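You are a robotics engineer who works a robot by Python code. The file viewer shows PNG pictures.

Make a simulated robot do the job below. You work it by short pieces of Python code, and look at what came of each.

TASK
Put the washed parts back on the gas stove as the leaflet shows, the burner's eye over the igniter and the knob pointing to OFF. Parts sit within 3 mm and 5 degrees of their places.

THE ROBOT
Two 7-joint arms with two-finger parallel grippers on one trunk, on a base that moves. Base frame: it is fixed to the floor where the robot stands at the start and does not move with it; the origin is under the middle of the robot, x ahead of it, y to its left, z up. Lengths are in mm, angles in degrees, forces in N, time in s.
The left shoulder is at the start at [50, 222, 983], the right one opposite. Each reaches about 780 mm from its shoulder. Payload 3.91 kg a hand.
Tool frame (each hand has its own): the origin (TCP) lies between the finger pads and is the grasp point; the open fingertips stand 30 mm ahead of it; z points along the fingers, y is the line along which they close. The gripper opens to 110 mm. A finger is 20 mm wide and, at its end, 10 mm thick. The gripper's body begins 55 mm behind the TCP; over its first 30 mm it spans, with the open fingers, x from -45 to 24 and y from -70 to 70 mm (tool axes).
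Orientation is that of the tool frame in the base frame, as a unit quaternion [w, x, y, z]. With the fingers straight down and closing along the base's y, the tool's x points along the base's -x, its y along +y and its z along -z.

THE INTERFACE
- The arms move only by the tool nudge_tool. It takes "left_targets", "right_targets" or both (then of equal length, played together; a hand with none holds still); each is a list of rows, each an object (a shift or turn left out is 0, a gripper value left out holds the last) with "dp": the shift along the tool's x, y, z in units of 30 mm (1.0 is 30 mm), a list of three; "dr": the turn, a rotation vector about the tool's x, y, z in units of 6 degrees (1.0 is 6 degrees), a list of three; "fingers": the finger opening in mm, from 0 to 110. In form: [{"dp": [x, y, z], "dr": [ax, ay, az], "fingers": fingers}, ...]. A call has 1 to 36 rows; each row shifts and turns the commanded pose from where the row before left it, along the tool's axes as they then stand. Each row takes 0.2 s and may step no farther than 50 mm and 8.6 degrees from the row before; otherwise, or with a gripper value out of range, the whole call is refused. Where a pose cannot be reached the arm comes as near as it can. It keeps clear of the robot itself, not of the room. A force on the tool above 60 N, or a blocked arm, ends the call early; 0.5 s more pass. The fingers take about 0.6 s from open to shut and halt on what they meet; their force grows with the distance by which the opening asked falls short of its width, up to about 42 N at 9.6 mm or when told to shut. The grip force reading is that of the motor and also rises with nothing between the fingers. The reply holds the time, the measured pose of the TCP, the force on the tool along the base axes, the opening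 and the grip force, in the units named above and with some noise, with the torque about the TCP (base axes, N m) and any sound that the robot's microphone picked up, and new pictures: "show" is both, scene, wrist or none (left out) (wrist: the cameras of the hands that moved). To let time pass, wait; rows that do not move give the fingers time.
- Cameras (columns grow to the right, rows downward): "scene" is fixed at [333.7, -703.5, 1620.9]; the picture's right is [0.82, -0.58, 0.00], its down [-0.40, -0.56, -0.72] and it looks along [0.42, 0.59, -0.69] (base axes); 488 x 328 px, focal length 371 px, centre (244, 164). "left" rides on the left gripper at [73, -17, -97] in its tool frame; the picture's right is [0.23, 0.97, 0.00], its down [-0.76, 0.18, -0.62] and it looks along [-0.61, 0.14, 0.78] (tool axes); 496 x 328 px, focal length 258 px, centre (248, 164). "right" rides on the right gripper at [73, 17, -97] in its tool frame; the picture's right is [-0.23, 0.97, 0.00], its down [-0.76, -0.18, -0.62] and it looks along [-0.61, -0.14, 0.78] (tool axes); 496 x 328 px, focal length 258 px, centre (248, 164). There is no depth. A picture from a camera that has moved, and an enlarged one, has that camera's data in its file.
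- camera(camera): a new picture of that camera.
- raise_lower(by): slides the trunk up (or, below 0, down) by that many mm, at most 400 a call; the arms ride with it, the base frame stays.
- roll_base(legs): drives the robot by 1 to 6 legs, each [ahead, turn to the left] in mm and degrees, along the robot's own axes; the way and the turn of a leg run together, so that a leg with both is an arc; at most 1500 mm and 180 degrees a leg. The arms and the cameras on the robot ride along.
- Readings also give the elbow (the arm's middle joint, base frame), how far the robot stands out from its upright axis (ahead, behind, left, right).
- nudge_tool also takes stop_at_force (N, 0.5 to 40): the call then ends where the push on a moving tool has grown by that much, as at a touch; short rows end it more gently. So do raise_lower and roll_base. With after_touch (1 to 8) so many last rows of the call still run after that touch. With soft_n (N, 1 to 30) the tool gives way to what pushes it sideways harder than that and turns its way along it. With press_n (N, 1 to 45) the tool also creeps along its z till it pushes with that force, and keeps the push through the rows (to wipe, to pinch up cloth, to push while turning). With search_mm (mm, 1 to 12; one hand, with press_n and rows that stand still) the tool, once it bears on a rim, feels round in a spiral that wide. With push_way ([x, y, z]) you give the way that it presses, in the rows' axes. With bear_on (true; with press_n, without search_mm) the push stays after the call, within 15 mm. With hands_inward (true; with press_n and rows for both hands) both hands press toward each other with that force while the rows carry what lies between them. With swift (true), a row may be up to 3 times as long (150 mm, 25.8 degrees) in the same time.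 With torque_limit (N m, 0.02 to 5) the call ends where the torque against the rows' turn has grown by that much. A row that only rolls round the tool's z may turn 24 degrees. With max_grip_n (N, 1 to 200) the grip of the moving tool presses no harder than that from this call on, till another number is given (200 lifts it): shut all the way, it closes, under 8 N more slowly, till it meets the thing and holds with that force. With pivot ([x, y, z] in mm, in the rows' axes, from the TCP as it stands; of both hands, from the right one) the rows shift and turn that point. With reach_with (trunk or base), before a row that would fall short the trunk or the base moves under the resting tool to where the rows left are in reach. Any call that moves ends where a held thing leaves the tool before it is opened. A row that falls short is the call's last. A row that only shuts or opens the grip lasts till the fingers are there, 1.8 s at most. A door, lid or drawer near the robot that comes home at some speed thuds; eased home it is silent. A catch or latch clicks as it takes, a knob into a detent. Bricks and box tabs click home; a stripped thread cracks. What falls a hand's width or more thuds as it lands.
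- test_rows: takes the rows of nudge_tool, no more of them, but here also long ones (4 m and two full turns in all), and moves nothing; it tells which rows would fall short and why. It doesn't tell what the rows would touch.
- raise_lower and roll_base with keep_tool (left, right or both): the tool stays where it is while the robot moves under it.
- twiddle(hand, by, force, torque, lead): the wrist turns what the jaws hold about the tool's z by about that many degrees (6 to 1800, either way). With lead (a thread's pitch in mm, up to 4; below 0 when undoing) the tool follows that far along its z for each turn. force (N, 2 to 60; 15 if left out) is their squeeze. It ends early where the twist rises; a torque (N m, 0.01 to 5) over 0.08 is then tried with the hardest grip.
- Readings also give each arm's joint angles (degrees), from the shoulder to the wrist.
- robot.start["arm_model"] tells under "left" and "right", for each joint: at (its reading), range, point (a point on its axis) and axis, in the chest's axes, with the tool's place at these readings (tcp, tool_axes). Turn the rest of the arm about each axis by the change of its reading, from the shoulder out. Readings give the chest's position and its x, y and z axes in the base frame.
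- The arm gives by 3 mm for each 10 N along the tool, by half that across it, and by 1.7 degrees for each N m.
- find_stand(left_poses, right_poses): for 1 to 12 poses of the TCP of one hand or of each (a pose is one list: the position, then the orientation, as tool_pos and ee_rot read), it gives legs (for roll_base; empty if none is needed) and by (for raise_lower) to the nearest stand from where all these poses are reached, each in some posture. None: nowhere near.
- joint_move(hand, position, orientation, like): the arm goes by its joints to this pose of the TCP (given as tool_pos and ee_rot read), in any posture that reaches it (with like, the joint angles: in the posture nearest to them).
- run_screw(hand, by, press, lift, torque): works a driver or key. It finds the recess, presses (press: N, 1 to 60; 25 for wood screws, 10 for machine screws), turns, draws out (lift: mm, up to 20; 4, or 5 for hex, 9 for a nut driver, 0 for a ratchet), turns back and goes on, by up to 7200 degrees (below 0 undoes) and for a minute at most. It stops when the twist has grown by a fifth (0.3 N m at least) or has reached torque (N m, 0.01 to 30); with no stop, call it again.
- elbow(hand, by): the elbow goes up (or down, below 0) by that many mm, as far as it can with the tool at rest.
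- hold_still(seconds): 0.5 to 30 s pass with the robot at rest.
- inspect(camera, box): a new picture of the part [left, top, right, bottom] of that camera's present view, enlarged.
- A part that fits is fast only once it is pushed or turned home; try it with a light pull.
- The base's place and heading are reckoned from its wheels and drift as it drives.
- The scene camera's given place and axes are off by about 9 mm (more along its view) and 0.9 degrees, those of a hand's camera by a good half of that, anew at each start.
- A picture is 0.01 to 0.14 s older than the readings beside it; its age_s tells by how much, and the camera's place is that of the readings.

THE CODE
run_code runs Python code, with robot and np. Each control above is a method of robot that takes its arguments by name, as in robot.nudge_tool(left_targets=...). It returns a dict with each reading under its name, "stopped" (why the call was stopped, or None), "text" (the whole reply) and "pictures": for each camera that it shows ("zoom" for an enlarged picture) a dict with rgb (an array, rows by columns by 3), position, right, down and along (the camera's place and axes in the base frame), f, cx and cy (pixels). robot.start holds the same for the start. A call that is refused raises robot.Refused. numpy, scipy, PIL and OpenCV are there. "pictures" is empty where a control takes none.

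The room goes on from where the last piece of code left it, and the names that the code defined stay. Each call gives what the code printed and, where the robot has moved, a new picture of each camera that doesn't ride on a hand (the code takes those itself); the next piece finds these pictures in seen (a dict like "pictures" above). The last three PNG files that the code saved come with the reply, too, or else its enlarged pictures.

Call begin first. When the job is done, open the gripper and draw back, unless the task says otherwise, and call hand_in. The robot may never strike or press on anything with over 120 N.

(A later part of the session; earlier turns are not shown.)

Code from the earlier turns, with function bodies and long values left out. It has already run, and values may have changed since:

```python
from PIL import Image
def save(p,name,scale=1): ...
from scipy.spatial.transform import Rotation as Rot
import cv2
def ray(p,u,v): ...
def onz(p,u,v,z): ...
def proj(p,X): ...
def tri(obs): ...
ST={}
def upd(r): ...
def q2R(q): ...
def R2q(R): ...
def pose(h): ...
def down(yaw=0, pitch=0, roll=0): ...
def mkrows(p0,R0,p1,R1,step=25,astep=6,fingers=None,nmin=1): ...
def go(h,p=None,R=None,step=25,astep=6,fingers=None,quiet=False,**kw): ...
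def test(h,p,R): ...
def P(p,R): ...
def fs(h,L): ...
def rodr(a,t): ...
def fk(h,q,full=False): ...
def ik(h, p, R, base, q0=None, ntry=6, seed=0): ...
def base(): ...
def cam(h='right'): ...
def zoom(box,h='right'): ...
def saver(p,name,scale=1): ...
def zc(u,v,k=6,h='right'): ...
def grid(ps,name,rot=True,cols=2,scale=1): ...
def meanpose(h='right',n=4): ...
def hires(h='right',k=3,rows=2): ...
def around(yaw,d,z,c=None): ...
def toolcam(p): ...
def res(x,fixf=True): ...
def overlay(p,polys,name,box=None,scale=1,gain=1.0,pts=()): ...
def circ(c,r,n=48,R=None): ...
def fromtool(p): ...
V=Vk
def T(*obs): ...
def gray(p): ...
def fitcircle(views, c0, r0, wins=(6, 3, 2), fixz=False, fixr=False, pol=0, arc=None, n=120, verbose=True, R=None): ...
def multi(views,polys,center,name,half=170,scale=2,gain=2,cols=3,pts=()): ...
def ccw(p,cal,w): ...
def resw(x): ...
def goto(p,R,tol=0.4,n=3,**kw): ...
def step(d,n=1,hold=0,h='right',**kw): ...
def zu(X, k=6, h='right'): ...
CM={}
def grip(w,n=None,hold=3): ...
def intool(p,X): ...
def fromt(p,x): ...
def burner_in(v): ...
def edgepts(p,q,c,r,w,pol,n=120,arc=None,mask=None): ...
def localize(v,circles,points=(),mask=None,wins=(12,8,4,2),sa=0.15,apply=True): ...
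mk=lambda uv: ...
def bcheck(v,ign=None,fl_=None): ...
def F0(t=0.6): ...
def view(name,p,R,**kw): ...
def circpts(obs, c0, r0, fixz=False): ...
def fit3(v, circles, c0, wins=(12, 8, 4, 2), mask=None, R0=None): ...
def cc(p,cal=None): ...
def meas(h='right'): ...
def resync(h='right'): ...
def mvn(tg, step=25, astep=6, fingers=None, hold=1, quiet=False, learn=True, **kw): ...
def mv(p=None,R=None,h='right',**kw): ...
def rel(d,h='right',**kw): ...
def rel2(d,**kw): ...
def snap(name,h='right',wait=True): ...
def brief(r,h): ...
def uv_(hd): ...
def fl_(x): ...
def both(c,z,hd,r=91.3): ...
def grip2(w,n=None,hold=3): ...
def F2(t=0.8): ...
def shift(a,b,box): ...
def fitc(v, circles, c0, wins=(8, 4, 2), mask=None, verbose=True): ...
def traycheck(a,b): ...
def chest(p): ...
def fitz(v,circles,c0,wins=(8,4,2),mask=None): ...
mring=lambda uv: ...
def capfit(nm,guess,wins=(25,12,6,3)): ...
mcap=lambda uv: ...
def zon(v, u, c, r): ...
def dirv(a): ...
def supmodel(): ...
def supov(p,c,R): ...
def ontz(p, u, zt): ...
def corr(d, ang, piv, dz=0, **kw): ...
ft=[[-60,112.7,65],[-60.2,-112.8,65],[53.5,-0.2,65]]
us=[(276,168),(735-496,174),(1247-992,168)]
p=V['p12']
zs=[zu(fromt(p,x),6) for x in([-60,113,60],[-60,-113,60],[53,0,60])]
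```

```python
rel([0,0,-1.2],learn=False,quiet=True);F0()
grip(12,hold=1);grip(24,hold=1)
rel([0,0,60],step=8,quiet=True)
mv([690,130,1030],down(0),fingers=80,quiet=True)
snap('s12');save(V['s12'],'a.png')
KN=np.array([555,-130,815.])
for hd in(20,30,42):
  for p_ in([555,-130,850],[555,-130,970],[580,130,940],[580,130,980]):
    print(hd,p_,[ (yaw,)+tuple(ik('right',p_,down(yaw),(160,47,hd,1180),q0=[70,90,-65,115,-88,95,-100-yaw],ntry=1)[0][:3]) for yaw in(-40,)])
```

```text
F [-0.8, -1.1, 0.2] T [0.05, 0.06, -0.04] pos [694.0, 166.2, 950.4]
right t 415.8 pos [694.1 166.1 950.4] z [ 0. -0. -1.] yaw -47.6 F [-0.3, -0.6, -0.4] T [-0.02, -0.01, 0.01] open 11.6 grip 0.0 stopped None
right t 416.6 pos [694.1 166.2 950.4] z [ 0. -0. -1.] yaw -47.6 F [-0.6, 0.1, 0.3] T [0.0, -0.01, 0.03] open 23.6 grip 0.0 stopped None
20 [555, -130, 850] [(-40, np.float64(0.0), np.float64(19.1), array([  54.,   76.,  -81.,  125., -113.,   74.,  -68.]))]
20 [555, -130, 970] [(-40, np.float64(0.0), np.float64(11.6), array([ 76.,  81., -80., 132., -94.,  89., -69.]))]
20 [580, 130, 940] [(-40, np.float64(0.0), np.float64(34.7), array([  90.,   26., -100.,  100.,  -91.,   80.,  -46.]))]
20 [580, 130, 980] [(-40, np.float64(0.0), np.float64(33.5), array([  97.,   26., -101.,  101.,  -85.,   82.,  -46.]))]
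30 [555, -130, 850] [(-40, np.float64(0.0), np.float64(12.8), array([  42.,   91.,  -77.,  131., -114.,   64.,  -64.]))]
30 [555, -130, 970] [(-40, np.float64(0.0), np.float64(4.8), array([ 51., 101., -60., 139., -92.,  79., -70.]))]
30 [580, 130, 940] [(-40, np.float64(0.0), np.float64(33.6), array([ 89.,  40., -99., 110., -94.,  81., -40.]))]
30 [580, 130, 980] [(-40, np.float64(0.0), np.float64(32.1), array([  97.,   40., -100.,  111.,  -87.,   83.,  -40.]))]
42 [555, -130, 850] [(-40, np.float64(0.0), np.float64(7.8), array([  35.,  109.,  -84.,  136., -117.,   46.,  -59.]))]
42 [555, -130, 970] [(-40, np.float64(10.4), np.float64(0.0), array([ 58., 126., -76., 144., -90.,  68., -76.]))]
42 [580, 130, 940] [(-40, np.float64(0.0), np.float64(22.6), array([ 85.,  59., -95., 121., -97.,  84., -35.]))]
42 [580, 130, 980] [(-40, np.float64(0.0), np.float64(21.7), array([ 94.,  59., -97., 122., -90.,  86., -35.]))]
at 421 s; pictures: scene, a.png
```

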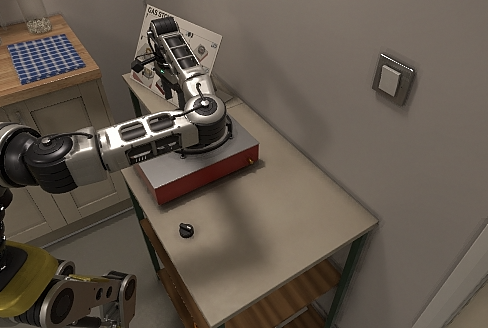

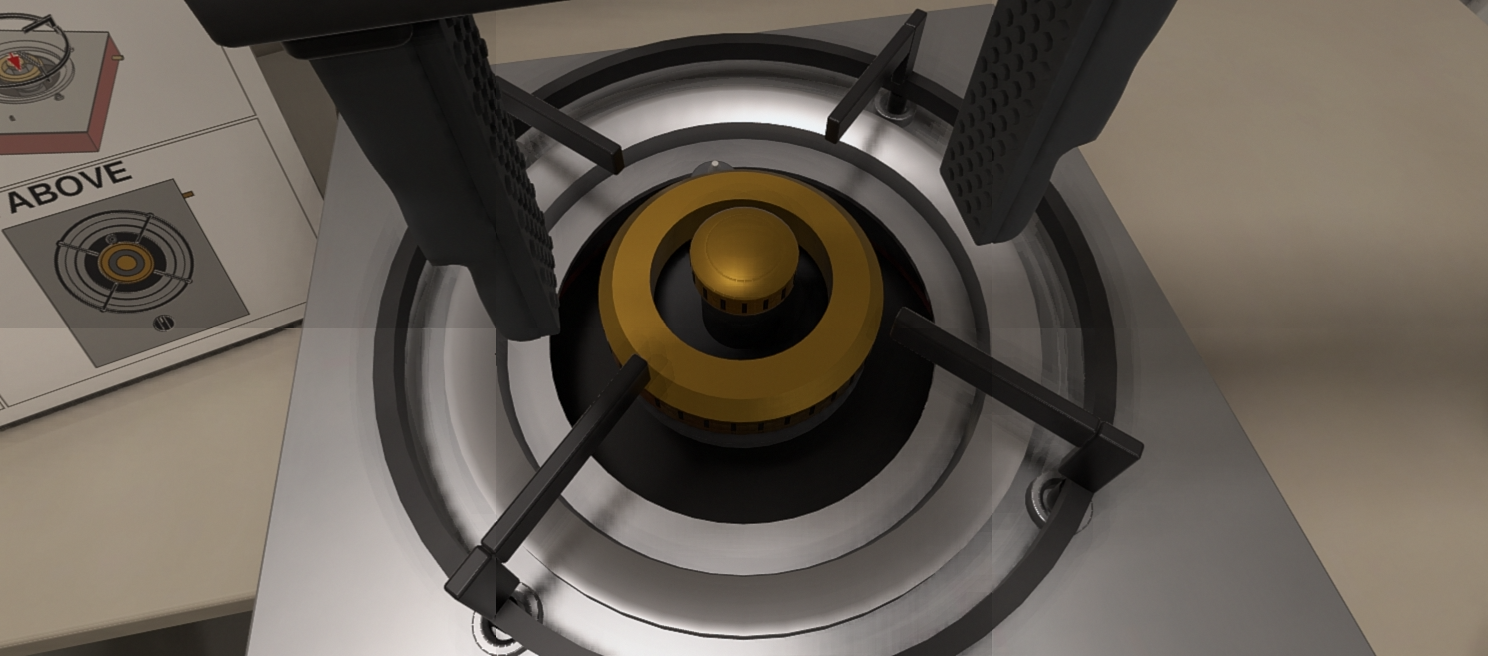

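```python
r=upd(robot.raise_lower(by=40));resync('right')
r=upd(robot.roll_base(legs=[[0,-32]]));print(base(),r['stopped'])
resync('left');resync('right')
view('k1',around(-30,35,915,KN),down(-30))
view('k2',around(-100,45,905,KN),down(-100,15))
save(V['k1'],'a.png');save(V['k2'],'b.png')
```

```text
(159.7, 48.9, 9.5, 1169.5) None
k1 [ 524.36 -111.78  914.01] [71.8, 62.1, -84.1, 128.8, -103.1, 87.2, -73.3] [436.6, -388.2, 1126.5]
k2 [563.25 -85.63 904.43] [72.1, 43.7, -84.5, 112.7, -105.1, 103.6, -2.0] [494.8, -315.5, 1097.5]
at 431 s; pictures: scene, a.png, b.png
```

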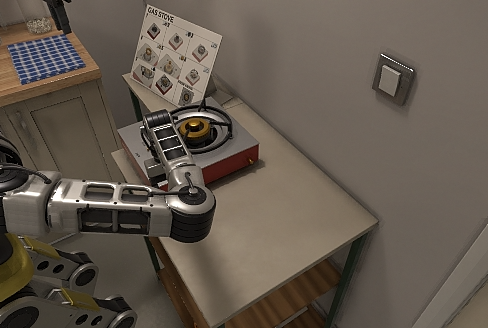

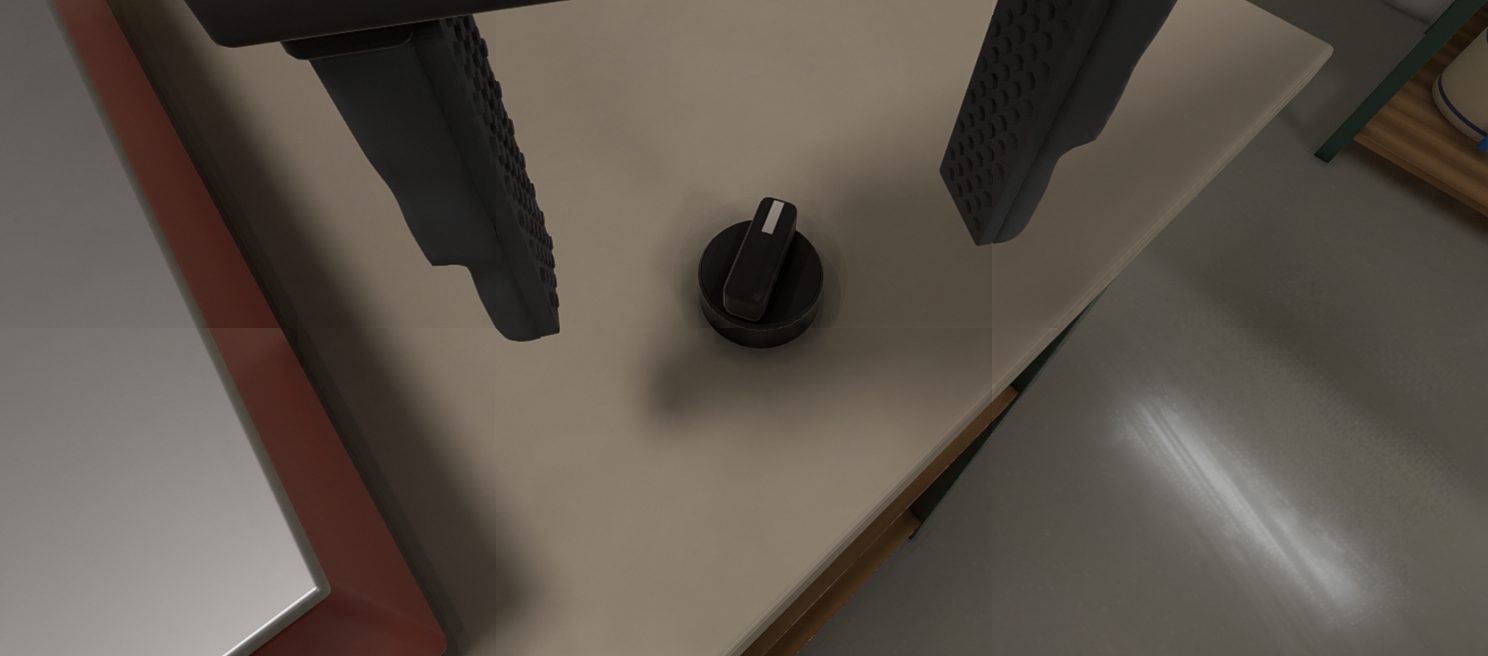

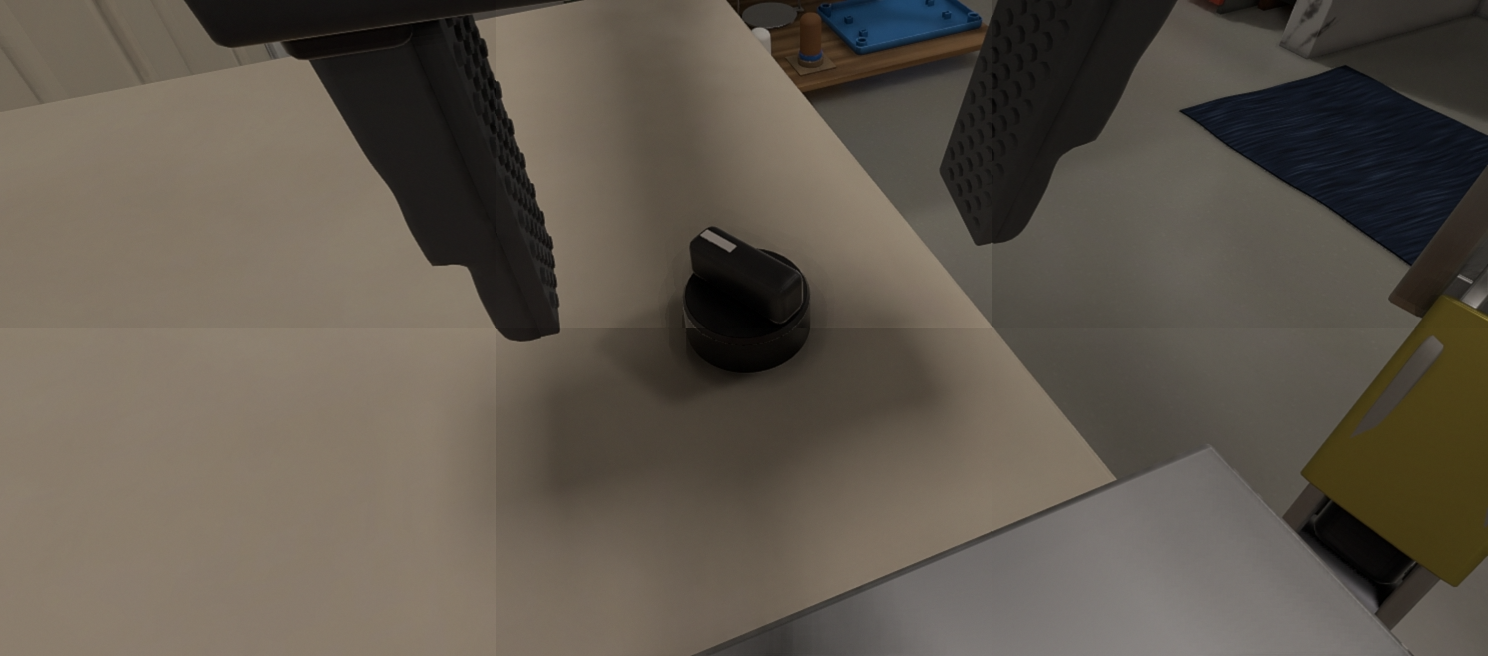

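```python
m1=T(('k1',779,201),('k2',706,232));m2=T(('k1',768,233),('k2',731,250));print(m1,m2)
kt=circpts({'k1':[(698,272),(823,272),(760,329),(745,221)],'k2':[(683,294),(810,292),(747,338),(770,250)]},[555,-135,813],18)
kb=circpts({'k1':[(760,348),(720,335),(800,335)],'k2':[(747,372),(705,358),(790,358)]},[555,-135,799.5],18,fixz=True)
d=m1[0]-kt[:3];print('dir',np.degrees(np.arctan2(d[1],d[0])),np.degrees(np.arctan2(*(m1[0]-m2[0])[1::-1])),d)
rel([0,0,70],quiet=True)
mv([545,40,985],down(-30),quiet=True)
SPN=np.array([581,125,892.])
view('k3',around(0,25,965,SPN),down(0))
V['k3z']=zu(SPN,6);V['k3z']['tool']=V['k3']['tool']
view('k4',around(-70,25,965,SPN),down(-70))
V['k4z']=zu(SPN,6);V['k4z']['tool']=V['k4']['tool']
save(V['k3'],'a.png');save(V['k4'],'b.png');grid([V['k3z'],V['k4z']],'c.png',rot=False,scale=1.5)
```

```text
(array([ 555.7 , -151.24,  828.27]), array([0.31, 0.31])) (array([ 551.24, -142.5 ,  826.35]), array([0.76, 0.76]))
pts [ 548.84 -137.88  813.45   18.2 ] res 1.16
pts [ 548.61 -138.3   799.5    18.44] res 0.94
dir -62.79717425293428 -62.94703881587298 [  6.86 -13.36  14.82]
k3 [555.09 126.   965.75] [85.0, 13.7, -87.9, 95.8, -94.9, 91.3, -88.1] [543.5, -158.0, 1150.3]
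k4 [573.23 147.08 964.88] [83.8, 9.1, -86.2, 87.5, -96.3, 92.5, -22.3] [542.0, -139.5, 1143.5]
at 440 s; pictures: scene, a.png, b.png, c.png
```

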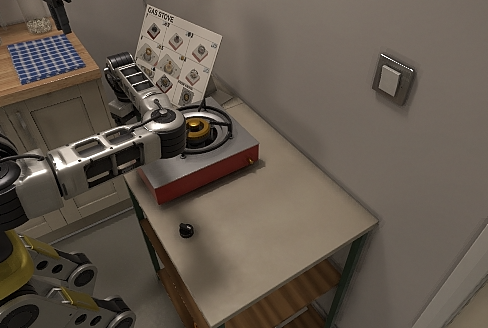

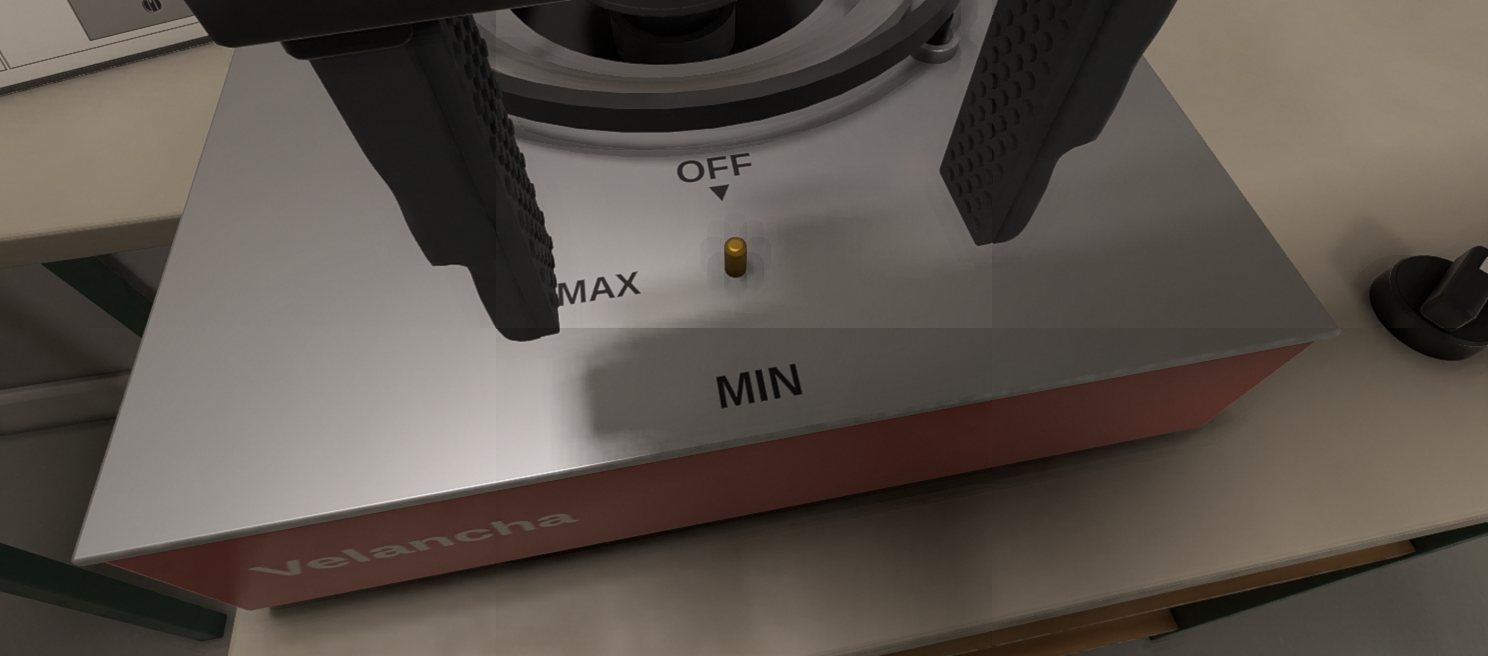

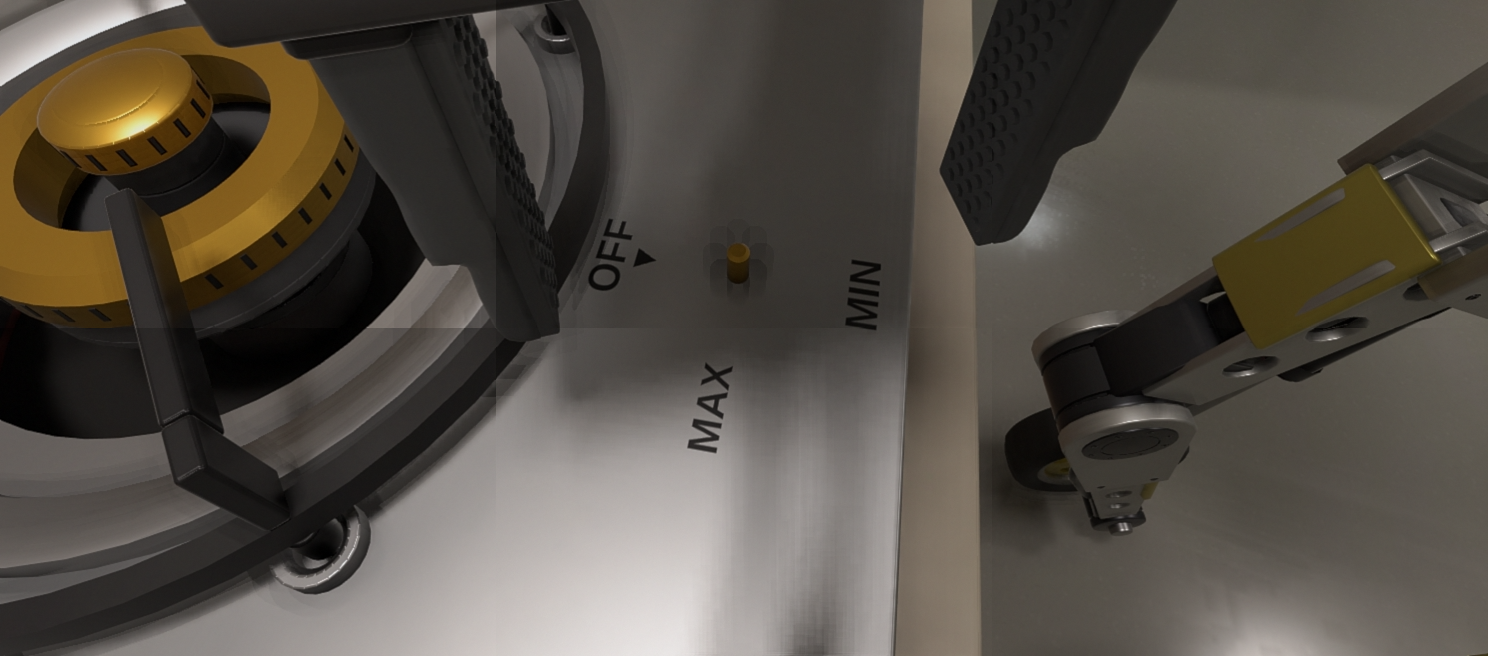

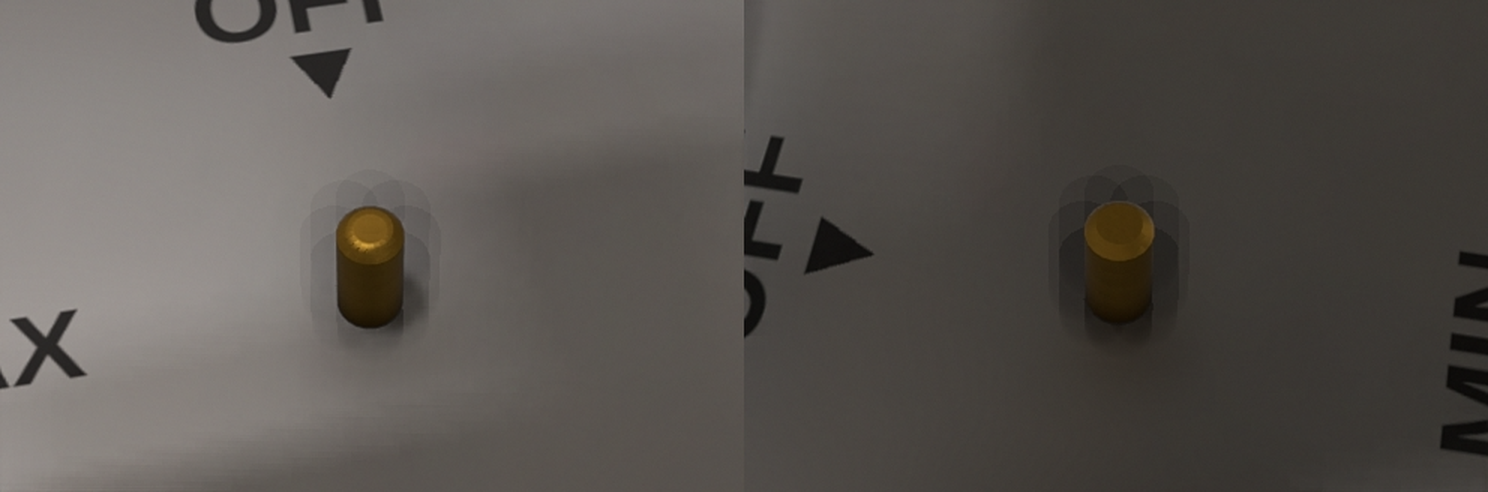

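```python
sp_=T(('k3z',370/1.5,229/1.5),('k4z',(1119-744)/1.5,226/1.5));tt_=T(('k3z',330/1.5,98/1.5),('k4z',(874-744)/1.5,254/1.5));print(sp_,tt_)
cn=[onz(cc(V['k3']),*u,883) for u in((73,560),(1340,331))];e=cn[0]-cn[1];print('front edge normal',np.degrees(np.arctan2(e[1],e[0]))-90,np.linalg.norm(e))
d=tt_[0]-sp_[0];print('spindle to OFF mark',np.degrees(np.arctan2(d[1],d[0])))
mv([545,30,985],down(-63),quiet=True)
mv([548.7,-138,940],down(-62.9),quiet=True,fingers=30)
mv([548.7,-138,870],down(-62.9),step=10,fingers=30,quiet=True);print(ST['right_opening'],ST['right_joint angles'])
snap('k5');z=zu([548.7,-138,818],4);z['tool']=V['k5']['tool'];V['k5z']=z
kc=fitcircle(['k5z'],[548.7,-138,813.4],18.3,wins=(14,8,4),fixz=True,pol=1,arc=(-62.9-110,-62.9+110));print(intool(z,kc[:3]))
overlay(z,[circ(kc[:3],kc[3]),circ(kc[:3]-[0,0,14],kc[3])],'a.png',scale=2,gain=2.5)
```

```text
(array([580.49, 125.71, 896.13]), array([0.11, 0.11])) (array([602.32, 124.43, 884.88]), array([0.16, 0.16]))
front edge normal -3.177012285847752 297.6149960369613
spindle to OFF mark -3.364345896779719
30.2 [71.3, 63.7, -92.3, 121.0, -107.3, 78.2, -48.3]
c [ 549.14 -138.86  813.4 ] r 17.97 n [90] mad 0.69
[-0.96  0.72 57.26]
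at 446 s; pictures: scene, a.png
```

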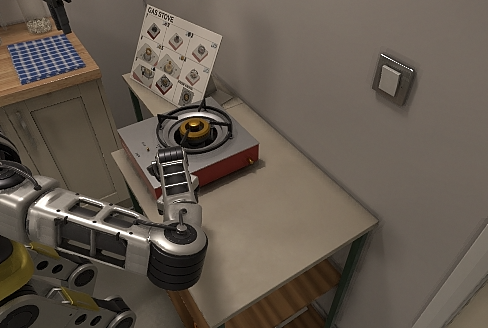

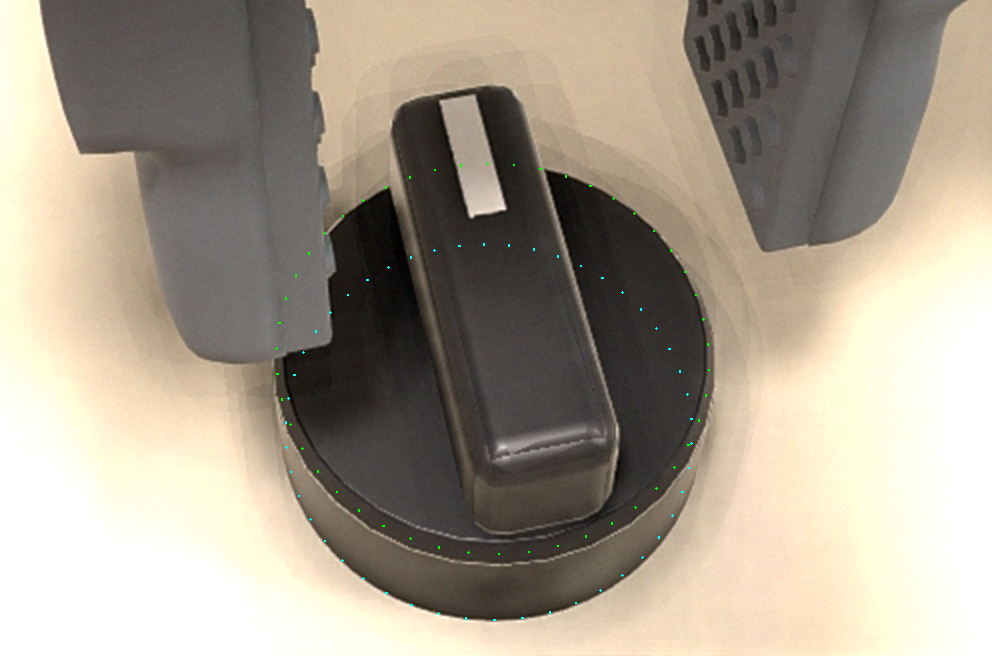

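```python
p=V['k5z'];print('mark',ontz(p,(458/2,97/2),43.3),ontz(p,(488/2,214/2),43.3))
r=rel(CM['R'].apply([-0.7,0.7,24.8]),step=3,stop_at_force=4,learn=False)
grip(17,hold=1);grip(0,22);F0()
def zt(nm,x,k=4):
    upd(robot.hold_still(seconds=0.5));z=zu(pose('right')[0]+pose('right')[1].apply(x),k);z['tool']=(CM['est'].copy(),pose('right')[1]);V[nm]=z;return z
z6=zt('k6',[0,0,35])
rel([0,0,15],step=4,learn=False)
z7=zt('k7',[0,0,35])
kin=np.array([0,0,32.5])
grid([{'rgb':np.array(overlay(z,[circ(fromt(z,kin+[0,0,1]),18.2),circ(fromt(z,kin+[0,0,14]),18.2)],None,scale=1.5,gain=2.2))} for z in(z6,z7)],'a.png',rot=False)
```

```text
mark [-16.84   0.14  43.3 ] [-5.41  0.41 43.3 ]
right t 448.0 pos [ 550.6 -137.3  846.2] z [ 0. -0. -1.] yaw -62.5 F [0.1, -0.5, 0.4] T [0.0, 0.02, -0.01] open 30.2 grip 0.0 stopped None
    cmd [ 549.38 -138.41  845.47] meas-target [1.07 0.24 0.64]
right t 448.8 pos [ 550.6 -137.3  846.2] z [ 0. -0. -1.] yaw -62.5 F [-0.5, -0.5, -0.2] T [-0.03, -0.03, -0.01] open 17.3 grip 0.1 stopped None
right t 450.2 pos [ 550.6 -137.2  846.2] z [ 0. -0. -1.] yaw -62.5 F [0.0, -0.1, 0.7] T [0.0, 0.01, -0.01] open 11.1 grip 20.0 stopped None
F [-0.4, -0.5, 0.3] T [0.0, 0.01, 0.02] pos [550.6, -137.2, 846.2]
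right t 452.5 pos [ 549.3 -138.3  860. ] z [ 0. -0. -1.] yaw -62.5 F [0.1, 0.2, 0.7] T [-0.01, 0.01, -0.02] open 11.1 grip 20.8 stopped None
    cmd [ 549.38 -138.41  860.47] meas-target [-0.08  0.24 -0.46]
at 453 s; pictures: scene, a.png
```

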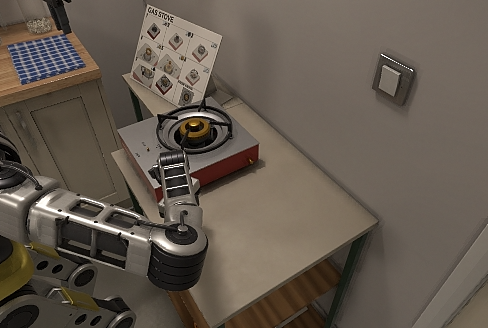

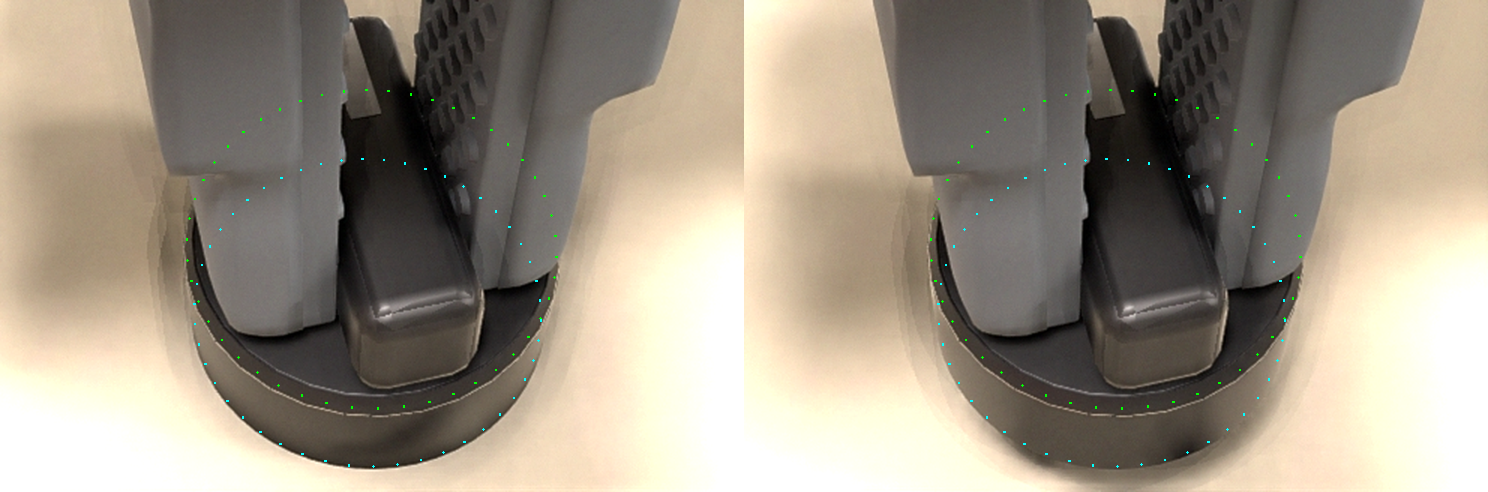

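```python
rel([0,0,125],step=15,quiet=True)
SYAW=-3.25;SPN=sp_[0].copy();fw_=dirv(SYAW)
mv([*(SPN+12*fw_)[:2],990],down(SYAW),step=20,astep=4)
snap('k8');z8=zt('k8z',[12,0,92],6)
def ortho(p,c,z,half=(25,35),res=0.15):
    xs=np.arange(half[0],-half[0],-res);ys=np.arange(half[1],-half[1],-res)
    X,Y=np.meshgrid(xs,ys,indexing='ij');P_=np.stack([c[0]+X,c[1]+Y,0*X+z],-1)
    uv=(proj(cc(p),P_.reshape(-1,3)).reshape(*X.shape,2)-0.5).astype('float32')
    return cv2.remap(np.ascontiguousarray(p['rgb']),uv[...,0],uv[...,1],cv2.INTER_LINEAR)
save(z8,'a.png',2);save(V['k8'],'b.png')
grid([{'rgb':ortho(V[v],SPN,884.5,(50,55),0.2)} for v in('k3','k4','k8')],'c.png',rot=False,cols=3)
```

```text
right t 458.8 pos [594.2 124.8 989.3] z [-0.  0. -1.] yaw -3.1 F [0.1, 1.1, -0.3] T [-0.01, 0.0, 0.03] open 11.1 grip 20.2 stopped None
    cmd [592.77 125.14 989.87] meas-target [ 1.19  0.44 -0.53]
at 460 s; pictures: scene, a.png, b.png, c.png
```

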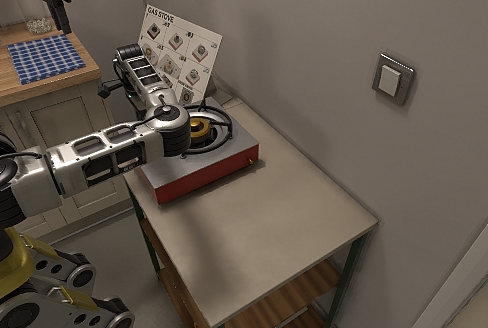

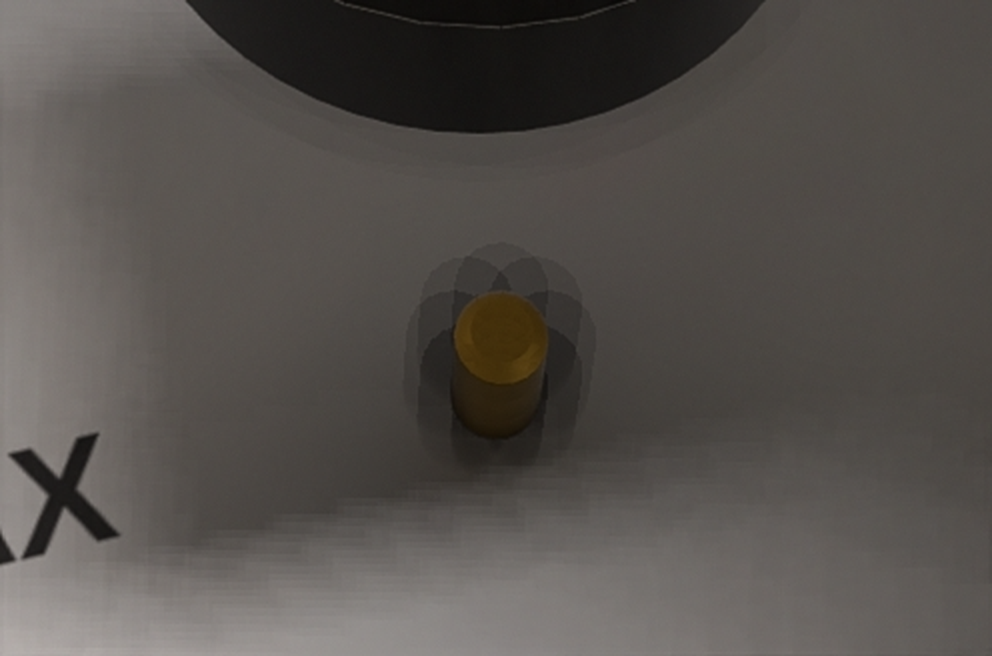

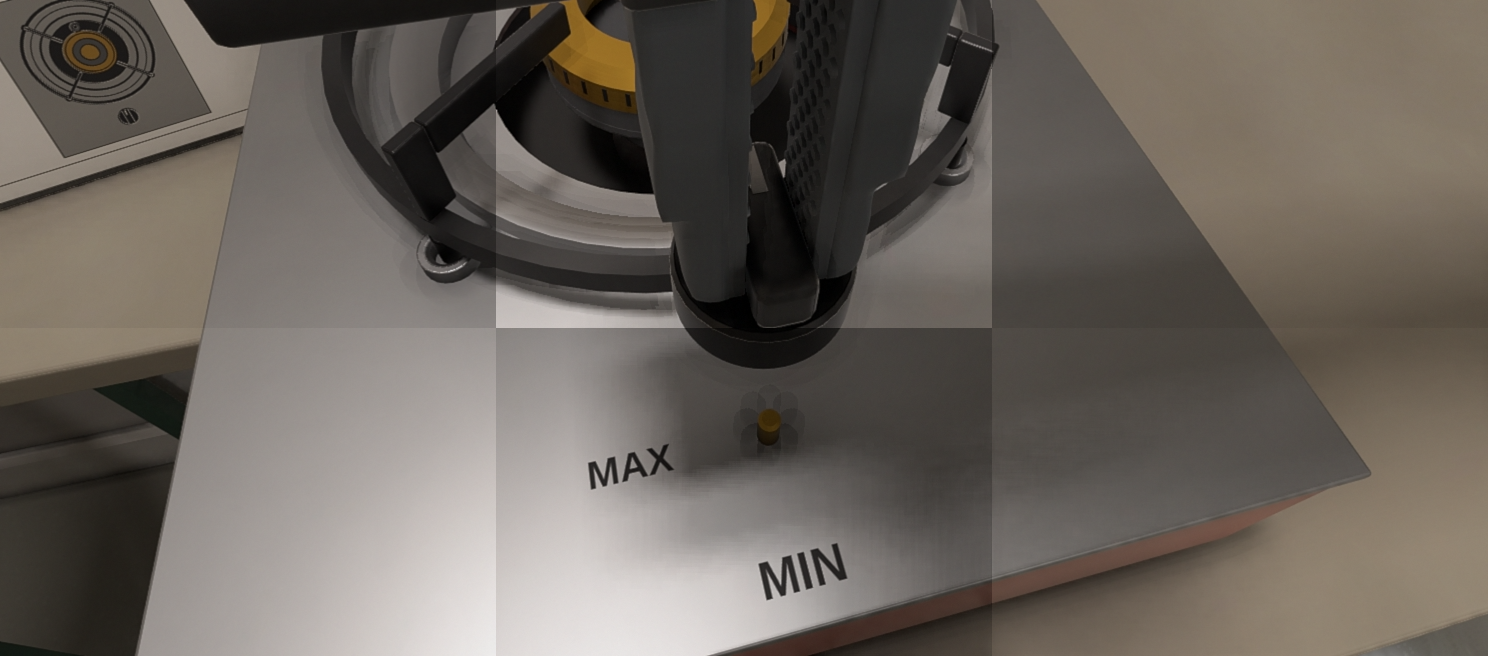

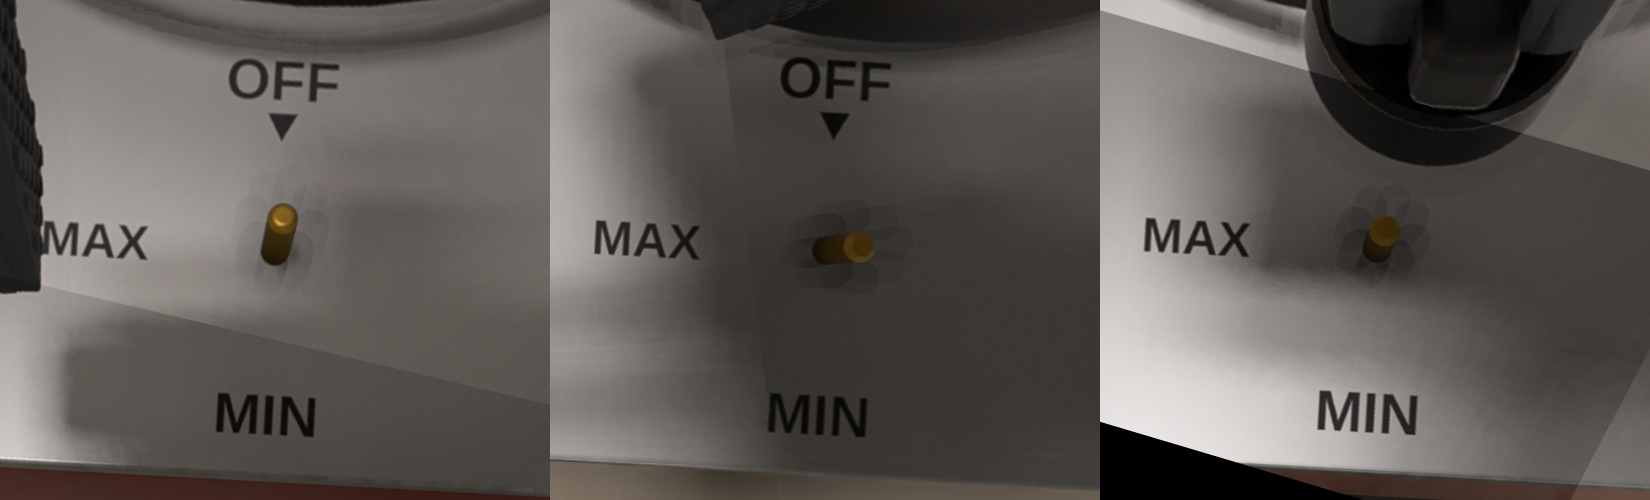

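```python
def textoff(v,ref='k4',z=884.5):
    out=[]
    for c,half in(((2,36),(7,15)),((-33,1),(7,15))):
        cw=SPN+[c[0],c[1],0]
        A=cv2.cvtColor(ortho(V[ref],cw,z,half,0.1),cv2.COLOR_RGB2GRAY).astype('float32');B=cv2.cvtColor(ortho(V[v],cw,z,(half[0]+4,half[1]+4),0.1),cv2.COLOR_RGB2GRAY).astype('float32')
        A=A/cv2.GaussianBlur(A,(0,0),25);B=B/cv2.GaussianBlur(B,(0,0),25)
        m=cv2.matchTemplate(B,A,cv2.TM_CCOEFF_NORMED);_,mx,_,loc=cv2.minMaxLoc(m)
        out.append([-(loc[1]-40)*.1,-(loc[0]-40)*.1,mx])
    return np.array(out)
print('k3',textoff('k3'),'k8',textoff('k8'),'spindle in k8',onz(cc(z8),501/2,333/2,896.1)-SPN)
mv([SPN[0],SPN[1],960],down(SYAW),step=6,quiet=True)
mv([SPN[0],SPN[1],946.5],down(SYAW),step=3,stop_at_force=3)
snap('k9');o=textoff('k9');print(o);print('knob bottom - spindle top',fromt(V['k9'],[0.1,0,46.5])-(SPN+[*o[:,:2].mean(0),0]))
save(V['k9'],'a.png')
```

```text
k3 [[-0.1   0.4   0.75]
 [ 0.    0.4   0.99]] k8 [[0.5  0.   0.99]
 [0.5  0.   0.99]] spindle in k8 [ 0.48 -0.15 -0.03]
right t 462.7 pos [581.3 126.8 947.2] z [-0.  0. -1.] yaw -3.2 F [-0.1, 0.1, 1.5] T [0.0, -0.03, 0.0] open 11.1 grip 20.3 stopped None
    cmd [580.65 125.83 946.71] meas-target [0.64 0.49 0.85]
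[[ 0.3  -0.2   0.97]
 [ 0.5  -0.1   0.99]]
knob bottom - spindle top [-0.28  0.47  4.41]
at 463 s; pictures: scene, a.png
```

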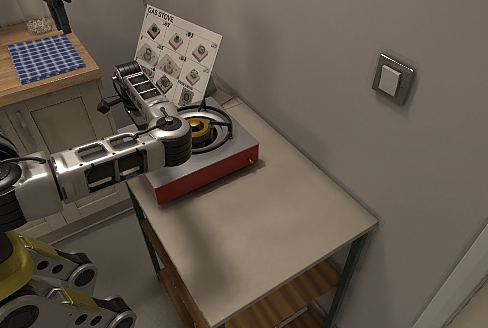

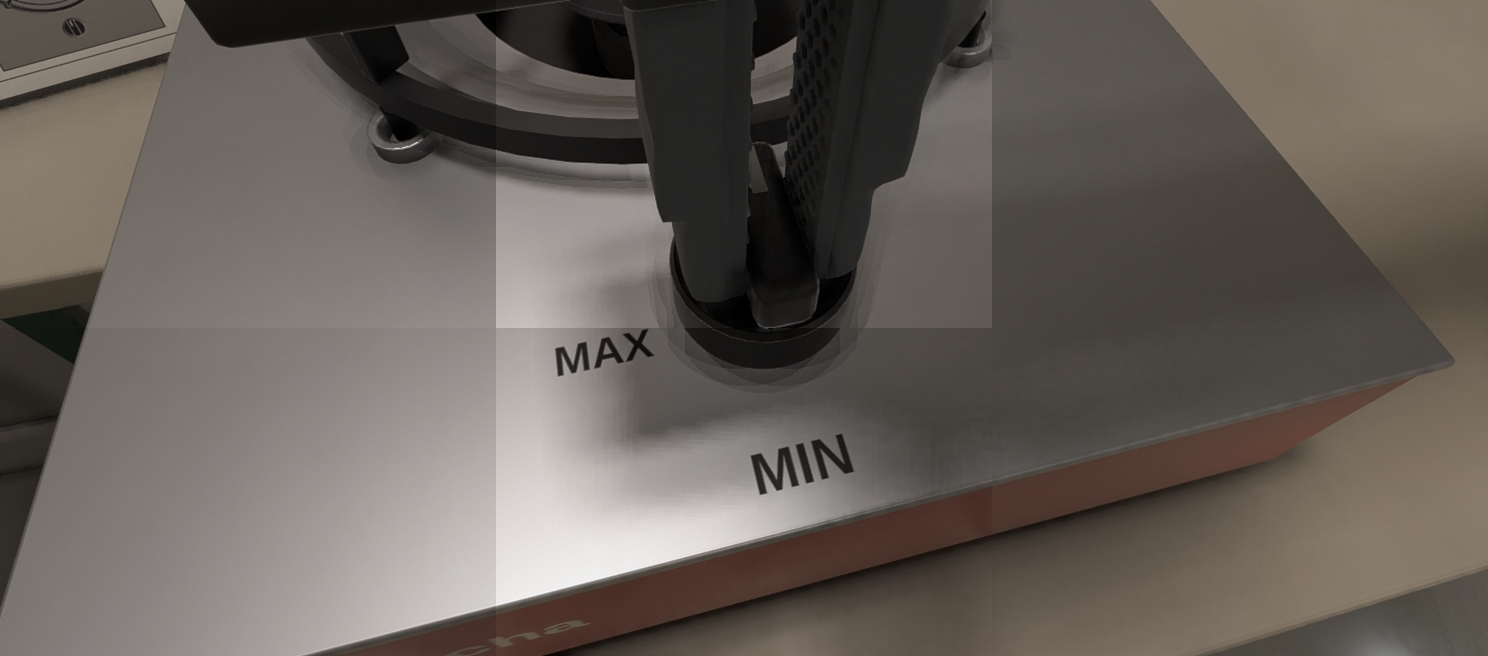

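```python
rel([0.25,-0.4,-1.5],learn=False,quiet=True,step=1)
r=rel([0,0,-19],step=0.6,stop_at_force=5,learn=False);F0()
snap('k10');o=textoff('k10');print(o);print('knob bottom',fromt(V['k10'],[0.1,0,46.5])-(SPN+[*o[:,:2].mean(0),0]))
save(zt('k10z',[10,0,42],4),'a.png',2)
```

```text
RESYNC right [-0.52  0.11  5.66]
right t 470.5 pos [580.4 125.6 931.5] z [ 0. -0. -1.] yaw -3.2 F [0.6, 0.0, 0.5] T [0.0, 0.0, -0.03] open 11.1 grip 20.7 stopped stopped in row 29 (right hand): the force on the tool changed by as much as was asked; the commanded pose now lies on the row's line, as far along as the tool got
    heard: snap
    cmd [580.38 125.54 931.87] meas-target [-0.52  0.11  5.66]
F [0.7, -0.1, -0.2] T [-0.01, 0.0, -0.01] pos [580.5, 125.6, 931.5]
[[0.2  0.   0.98]
 [0.3  0.1  0.98]]
knob bottom [ -0.37  -0.21 -10.75]
at 472 s; pictures: scene, a.png
```

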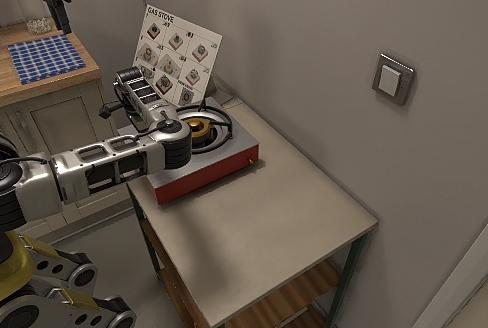

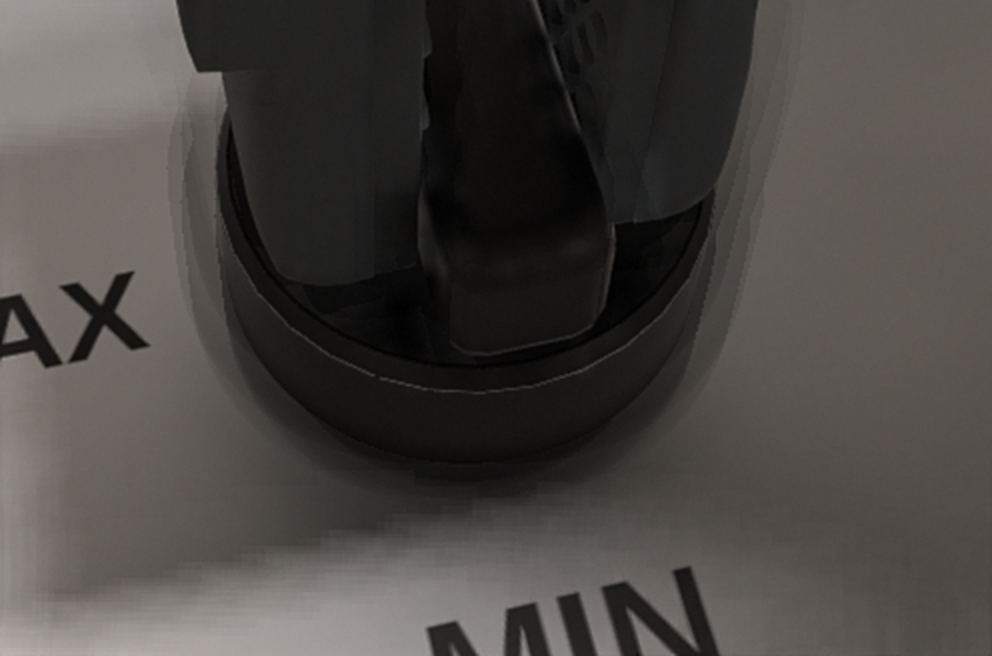

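```python
z0=CM['p'].copy()
r=rel([0,0,1.6],step=0.4,stop_at_force=2.5,learn=False);F0()
mv(z0,learn=False,quiet=True);F0()
grip(17,hold=1);grip(30,hold=1)
rel([0,0,45],step=6,quiet=True)
grip(100,hold=1)
view('k11',[610,124,985],down(SYAW))
view('k12',[535,128,940],down(SYAW,30))
V['k12z']=zu([575,126,893],5)
Image.fromarray(np.clip(ortho(V['k11'],SPN,912.5,(45,45),0.12)*1.8,0,255).astype('uint8')).save('a.png');save(V['k12'],'b.png');overlay(V['k12z'],[],'c.png',scale=2,gain=1.6)
```

```text
RESYNC right [ 0.1   0.05 -1.6 ]
right t 473.3 pos [580.5 125.6 931.5] z [ 0. -0. -1.] yaw -3.2 F [-1.3, 0.6, -0.7] T [-0.02, 0.02, -0.04] open 11.1 grip 20.4 stopped stopped in row 3 (right hand): the force on the tool changed by as much as was asked; the commanded pose now lies on the row's line, as far along as the tool got
    cmd [580.48 125.59 931.87] meas-target [ 0.1   0.05 -1.6 ]
F [-1.1, -2.7, 0.4] T [-0.06, 0.0, 0.03] pos [580.5, 125.6, 931.5]
F [-1.6, -2.8, -0.6] T [-0.07, 0.05, -0.01] pos [580.5, 125.6, 931.5]
right t 475.7 pos [581.8 125.8 931.2] z [-0. -0. -1.] yaw -3.2 F [0.1, 0.3, 0.8] T [0.01, 0.02, 0.0] open 17.2 grip 0.2 stopped None
right t 476.5 pos [581.7 125.8 931.2] z [-0. -0. -1.] yaw -3.2 F [-0.5, -0.4, 0.4] T [-0.03, 0.01, 0.01] open 30.1 grip 0.0 stopped None
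right t 479.5 pos [580.9 123.6 974. ] z [-0. -0. -1.] yaw -3.2 F [0.3, 0.1, -0.1] T [0.04, 0.01, -0.02] open 99.8 grip 0.0 stopped None
k11 [609.52 124.06 985.88] [86.8, 12.3, -85.3, 83.7, -93.6, 93.8, -96.0] [544.8, -154.0, 1160.0]
k12 [536.32 128.67 939.7 ] [86.7, 7.7, -100.6, 111.5, -123.5, 95.4, -61.3] [539.6, -132.8, 1154.4]
at 483 s; pictures: scene, a.png, b.png, c.png
```

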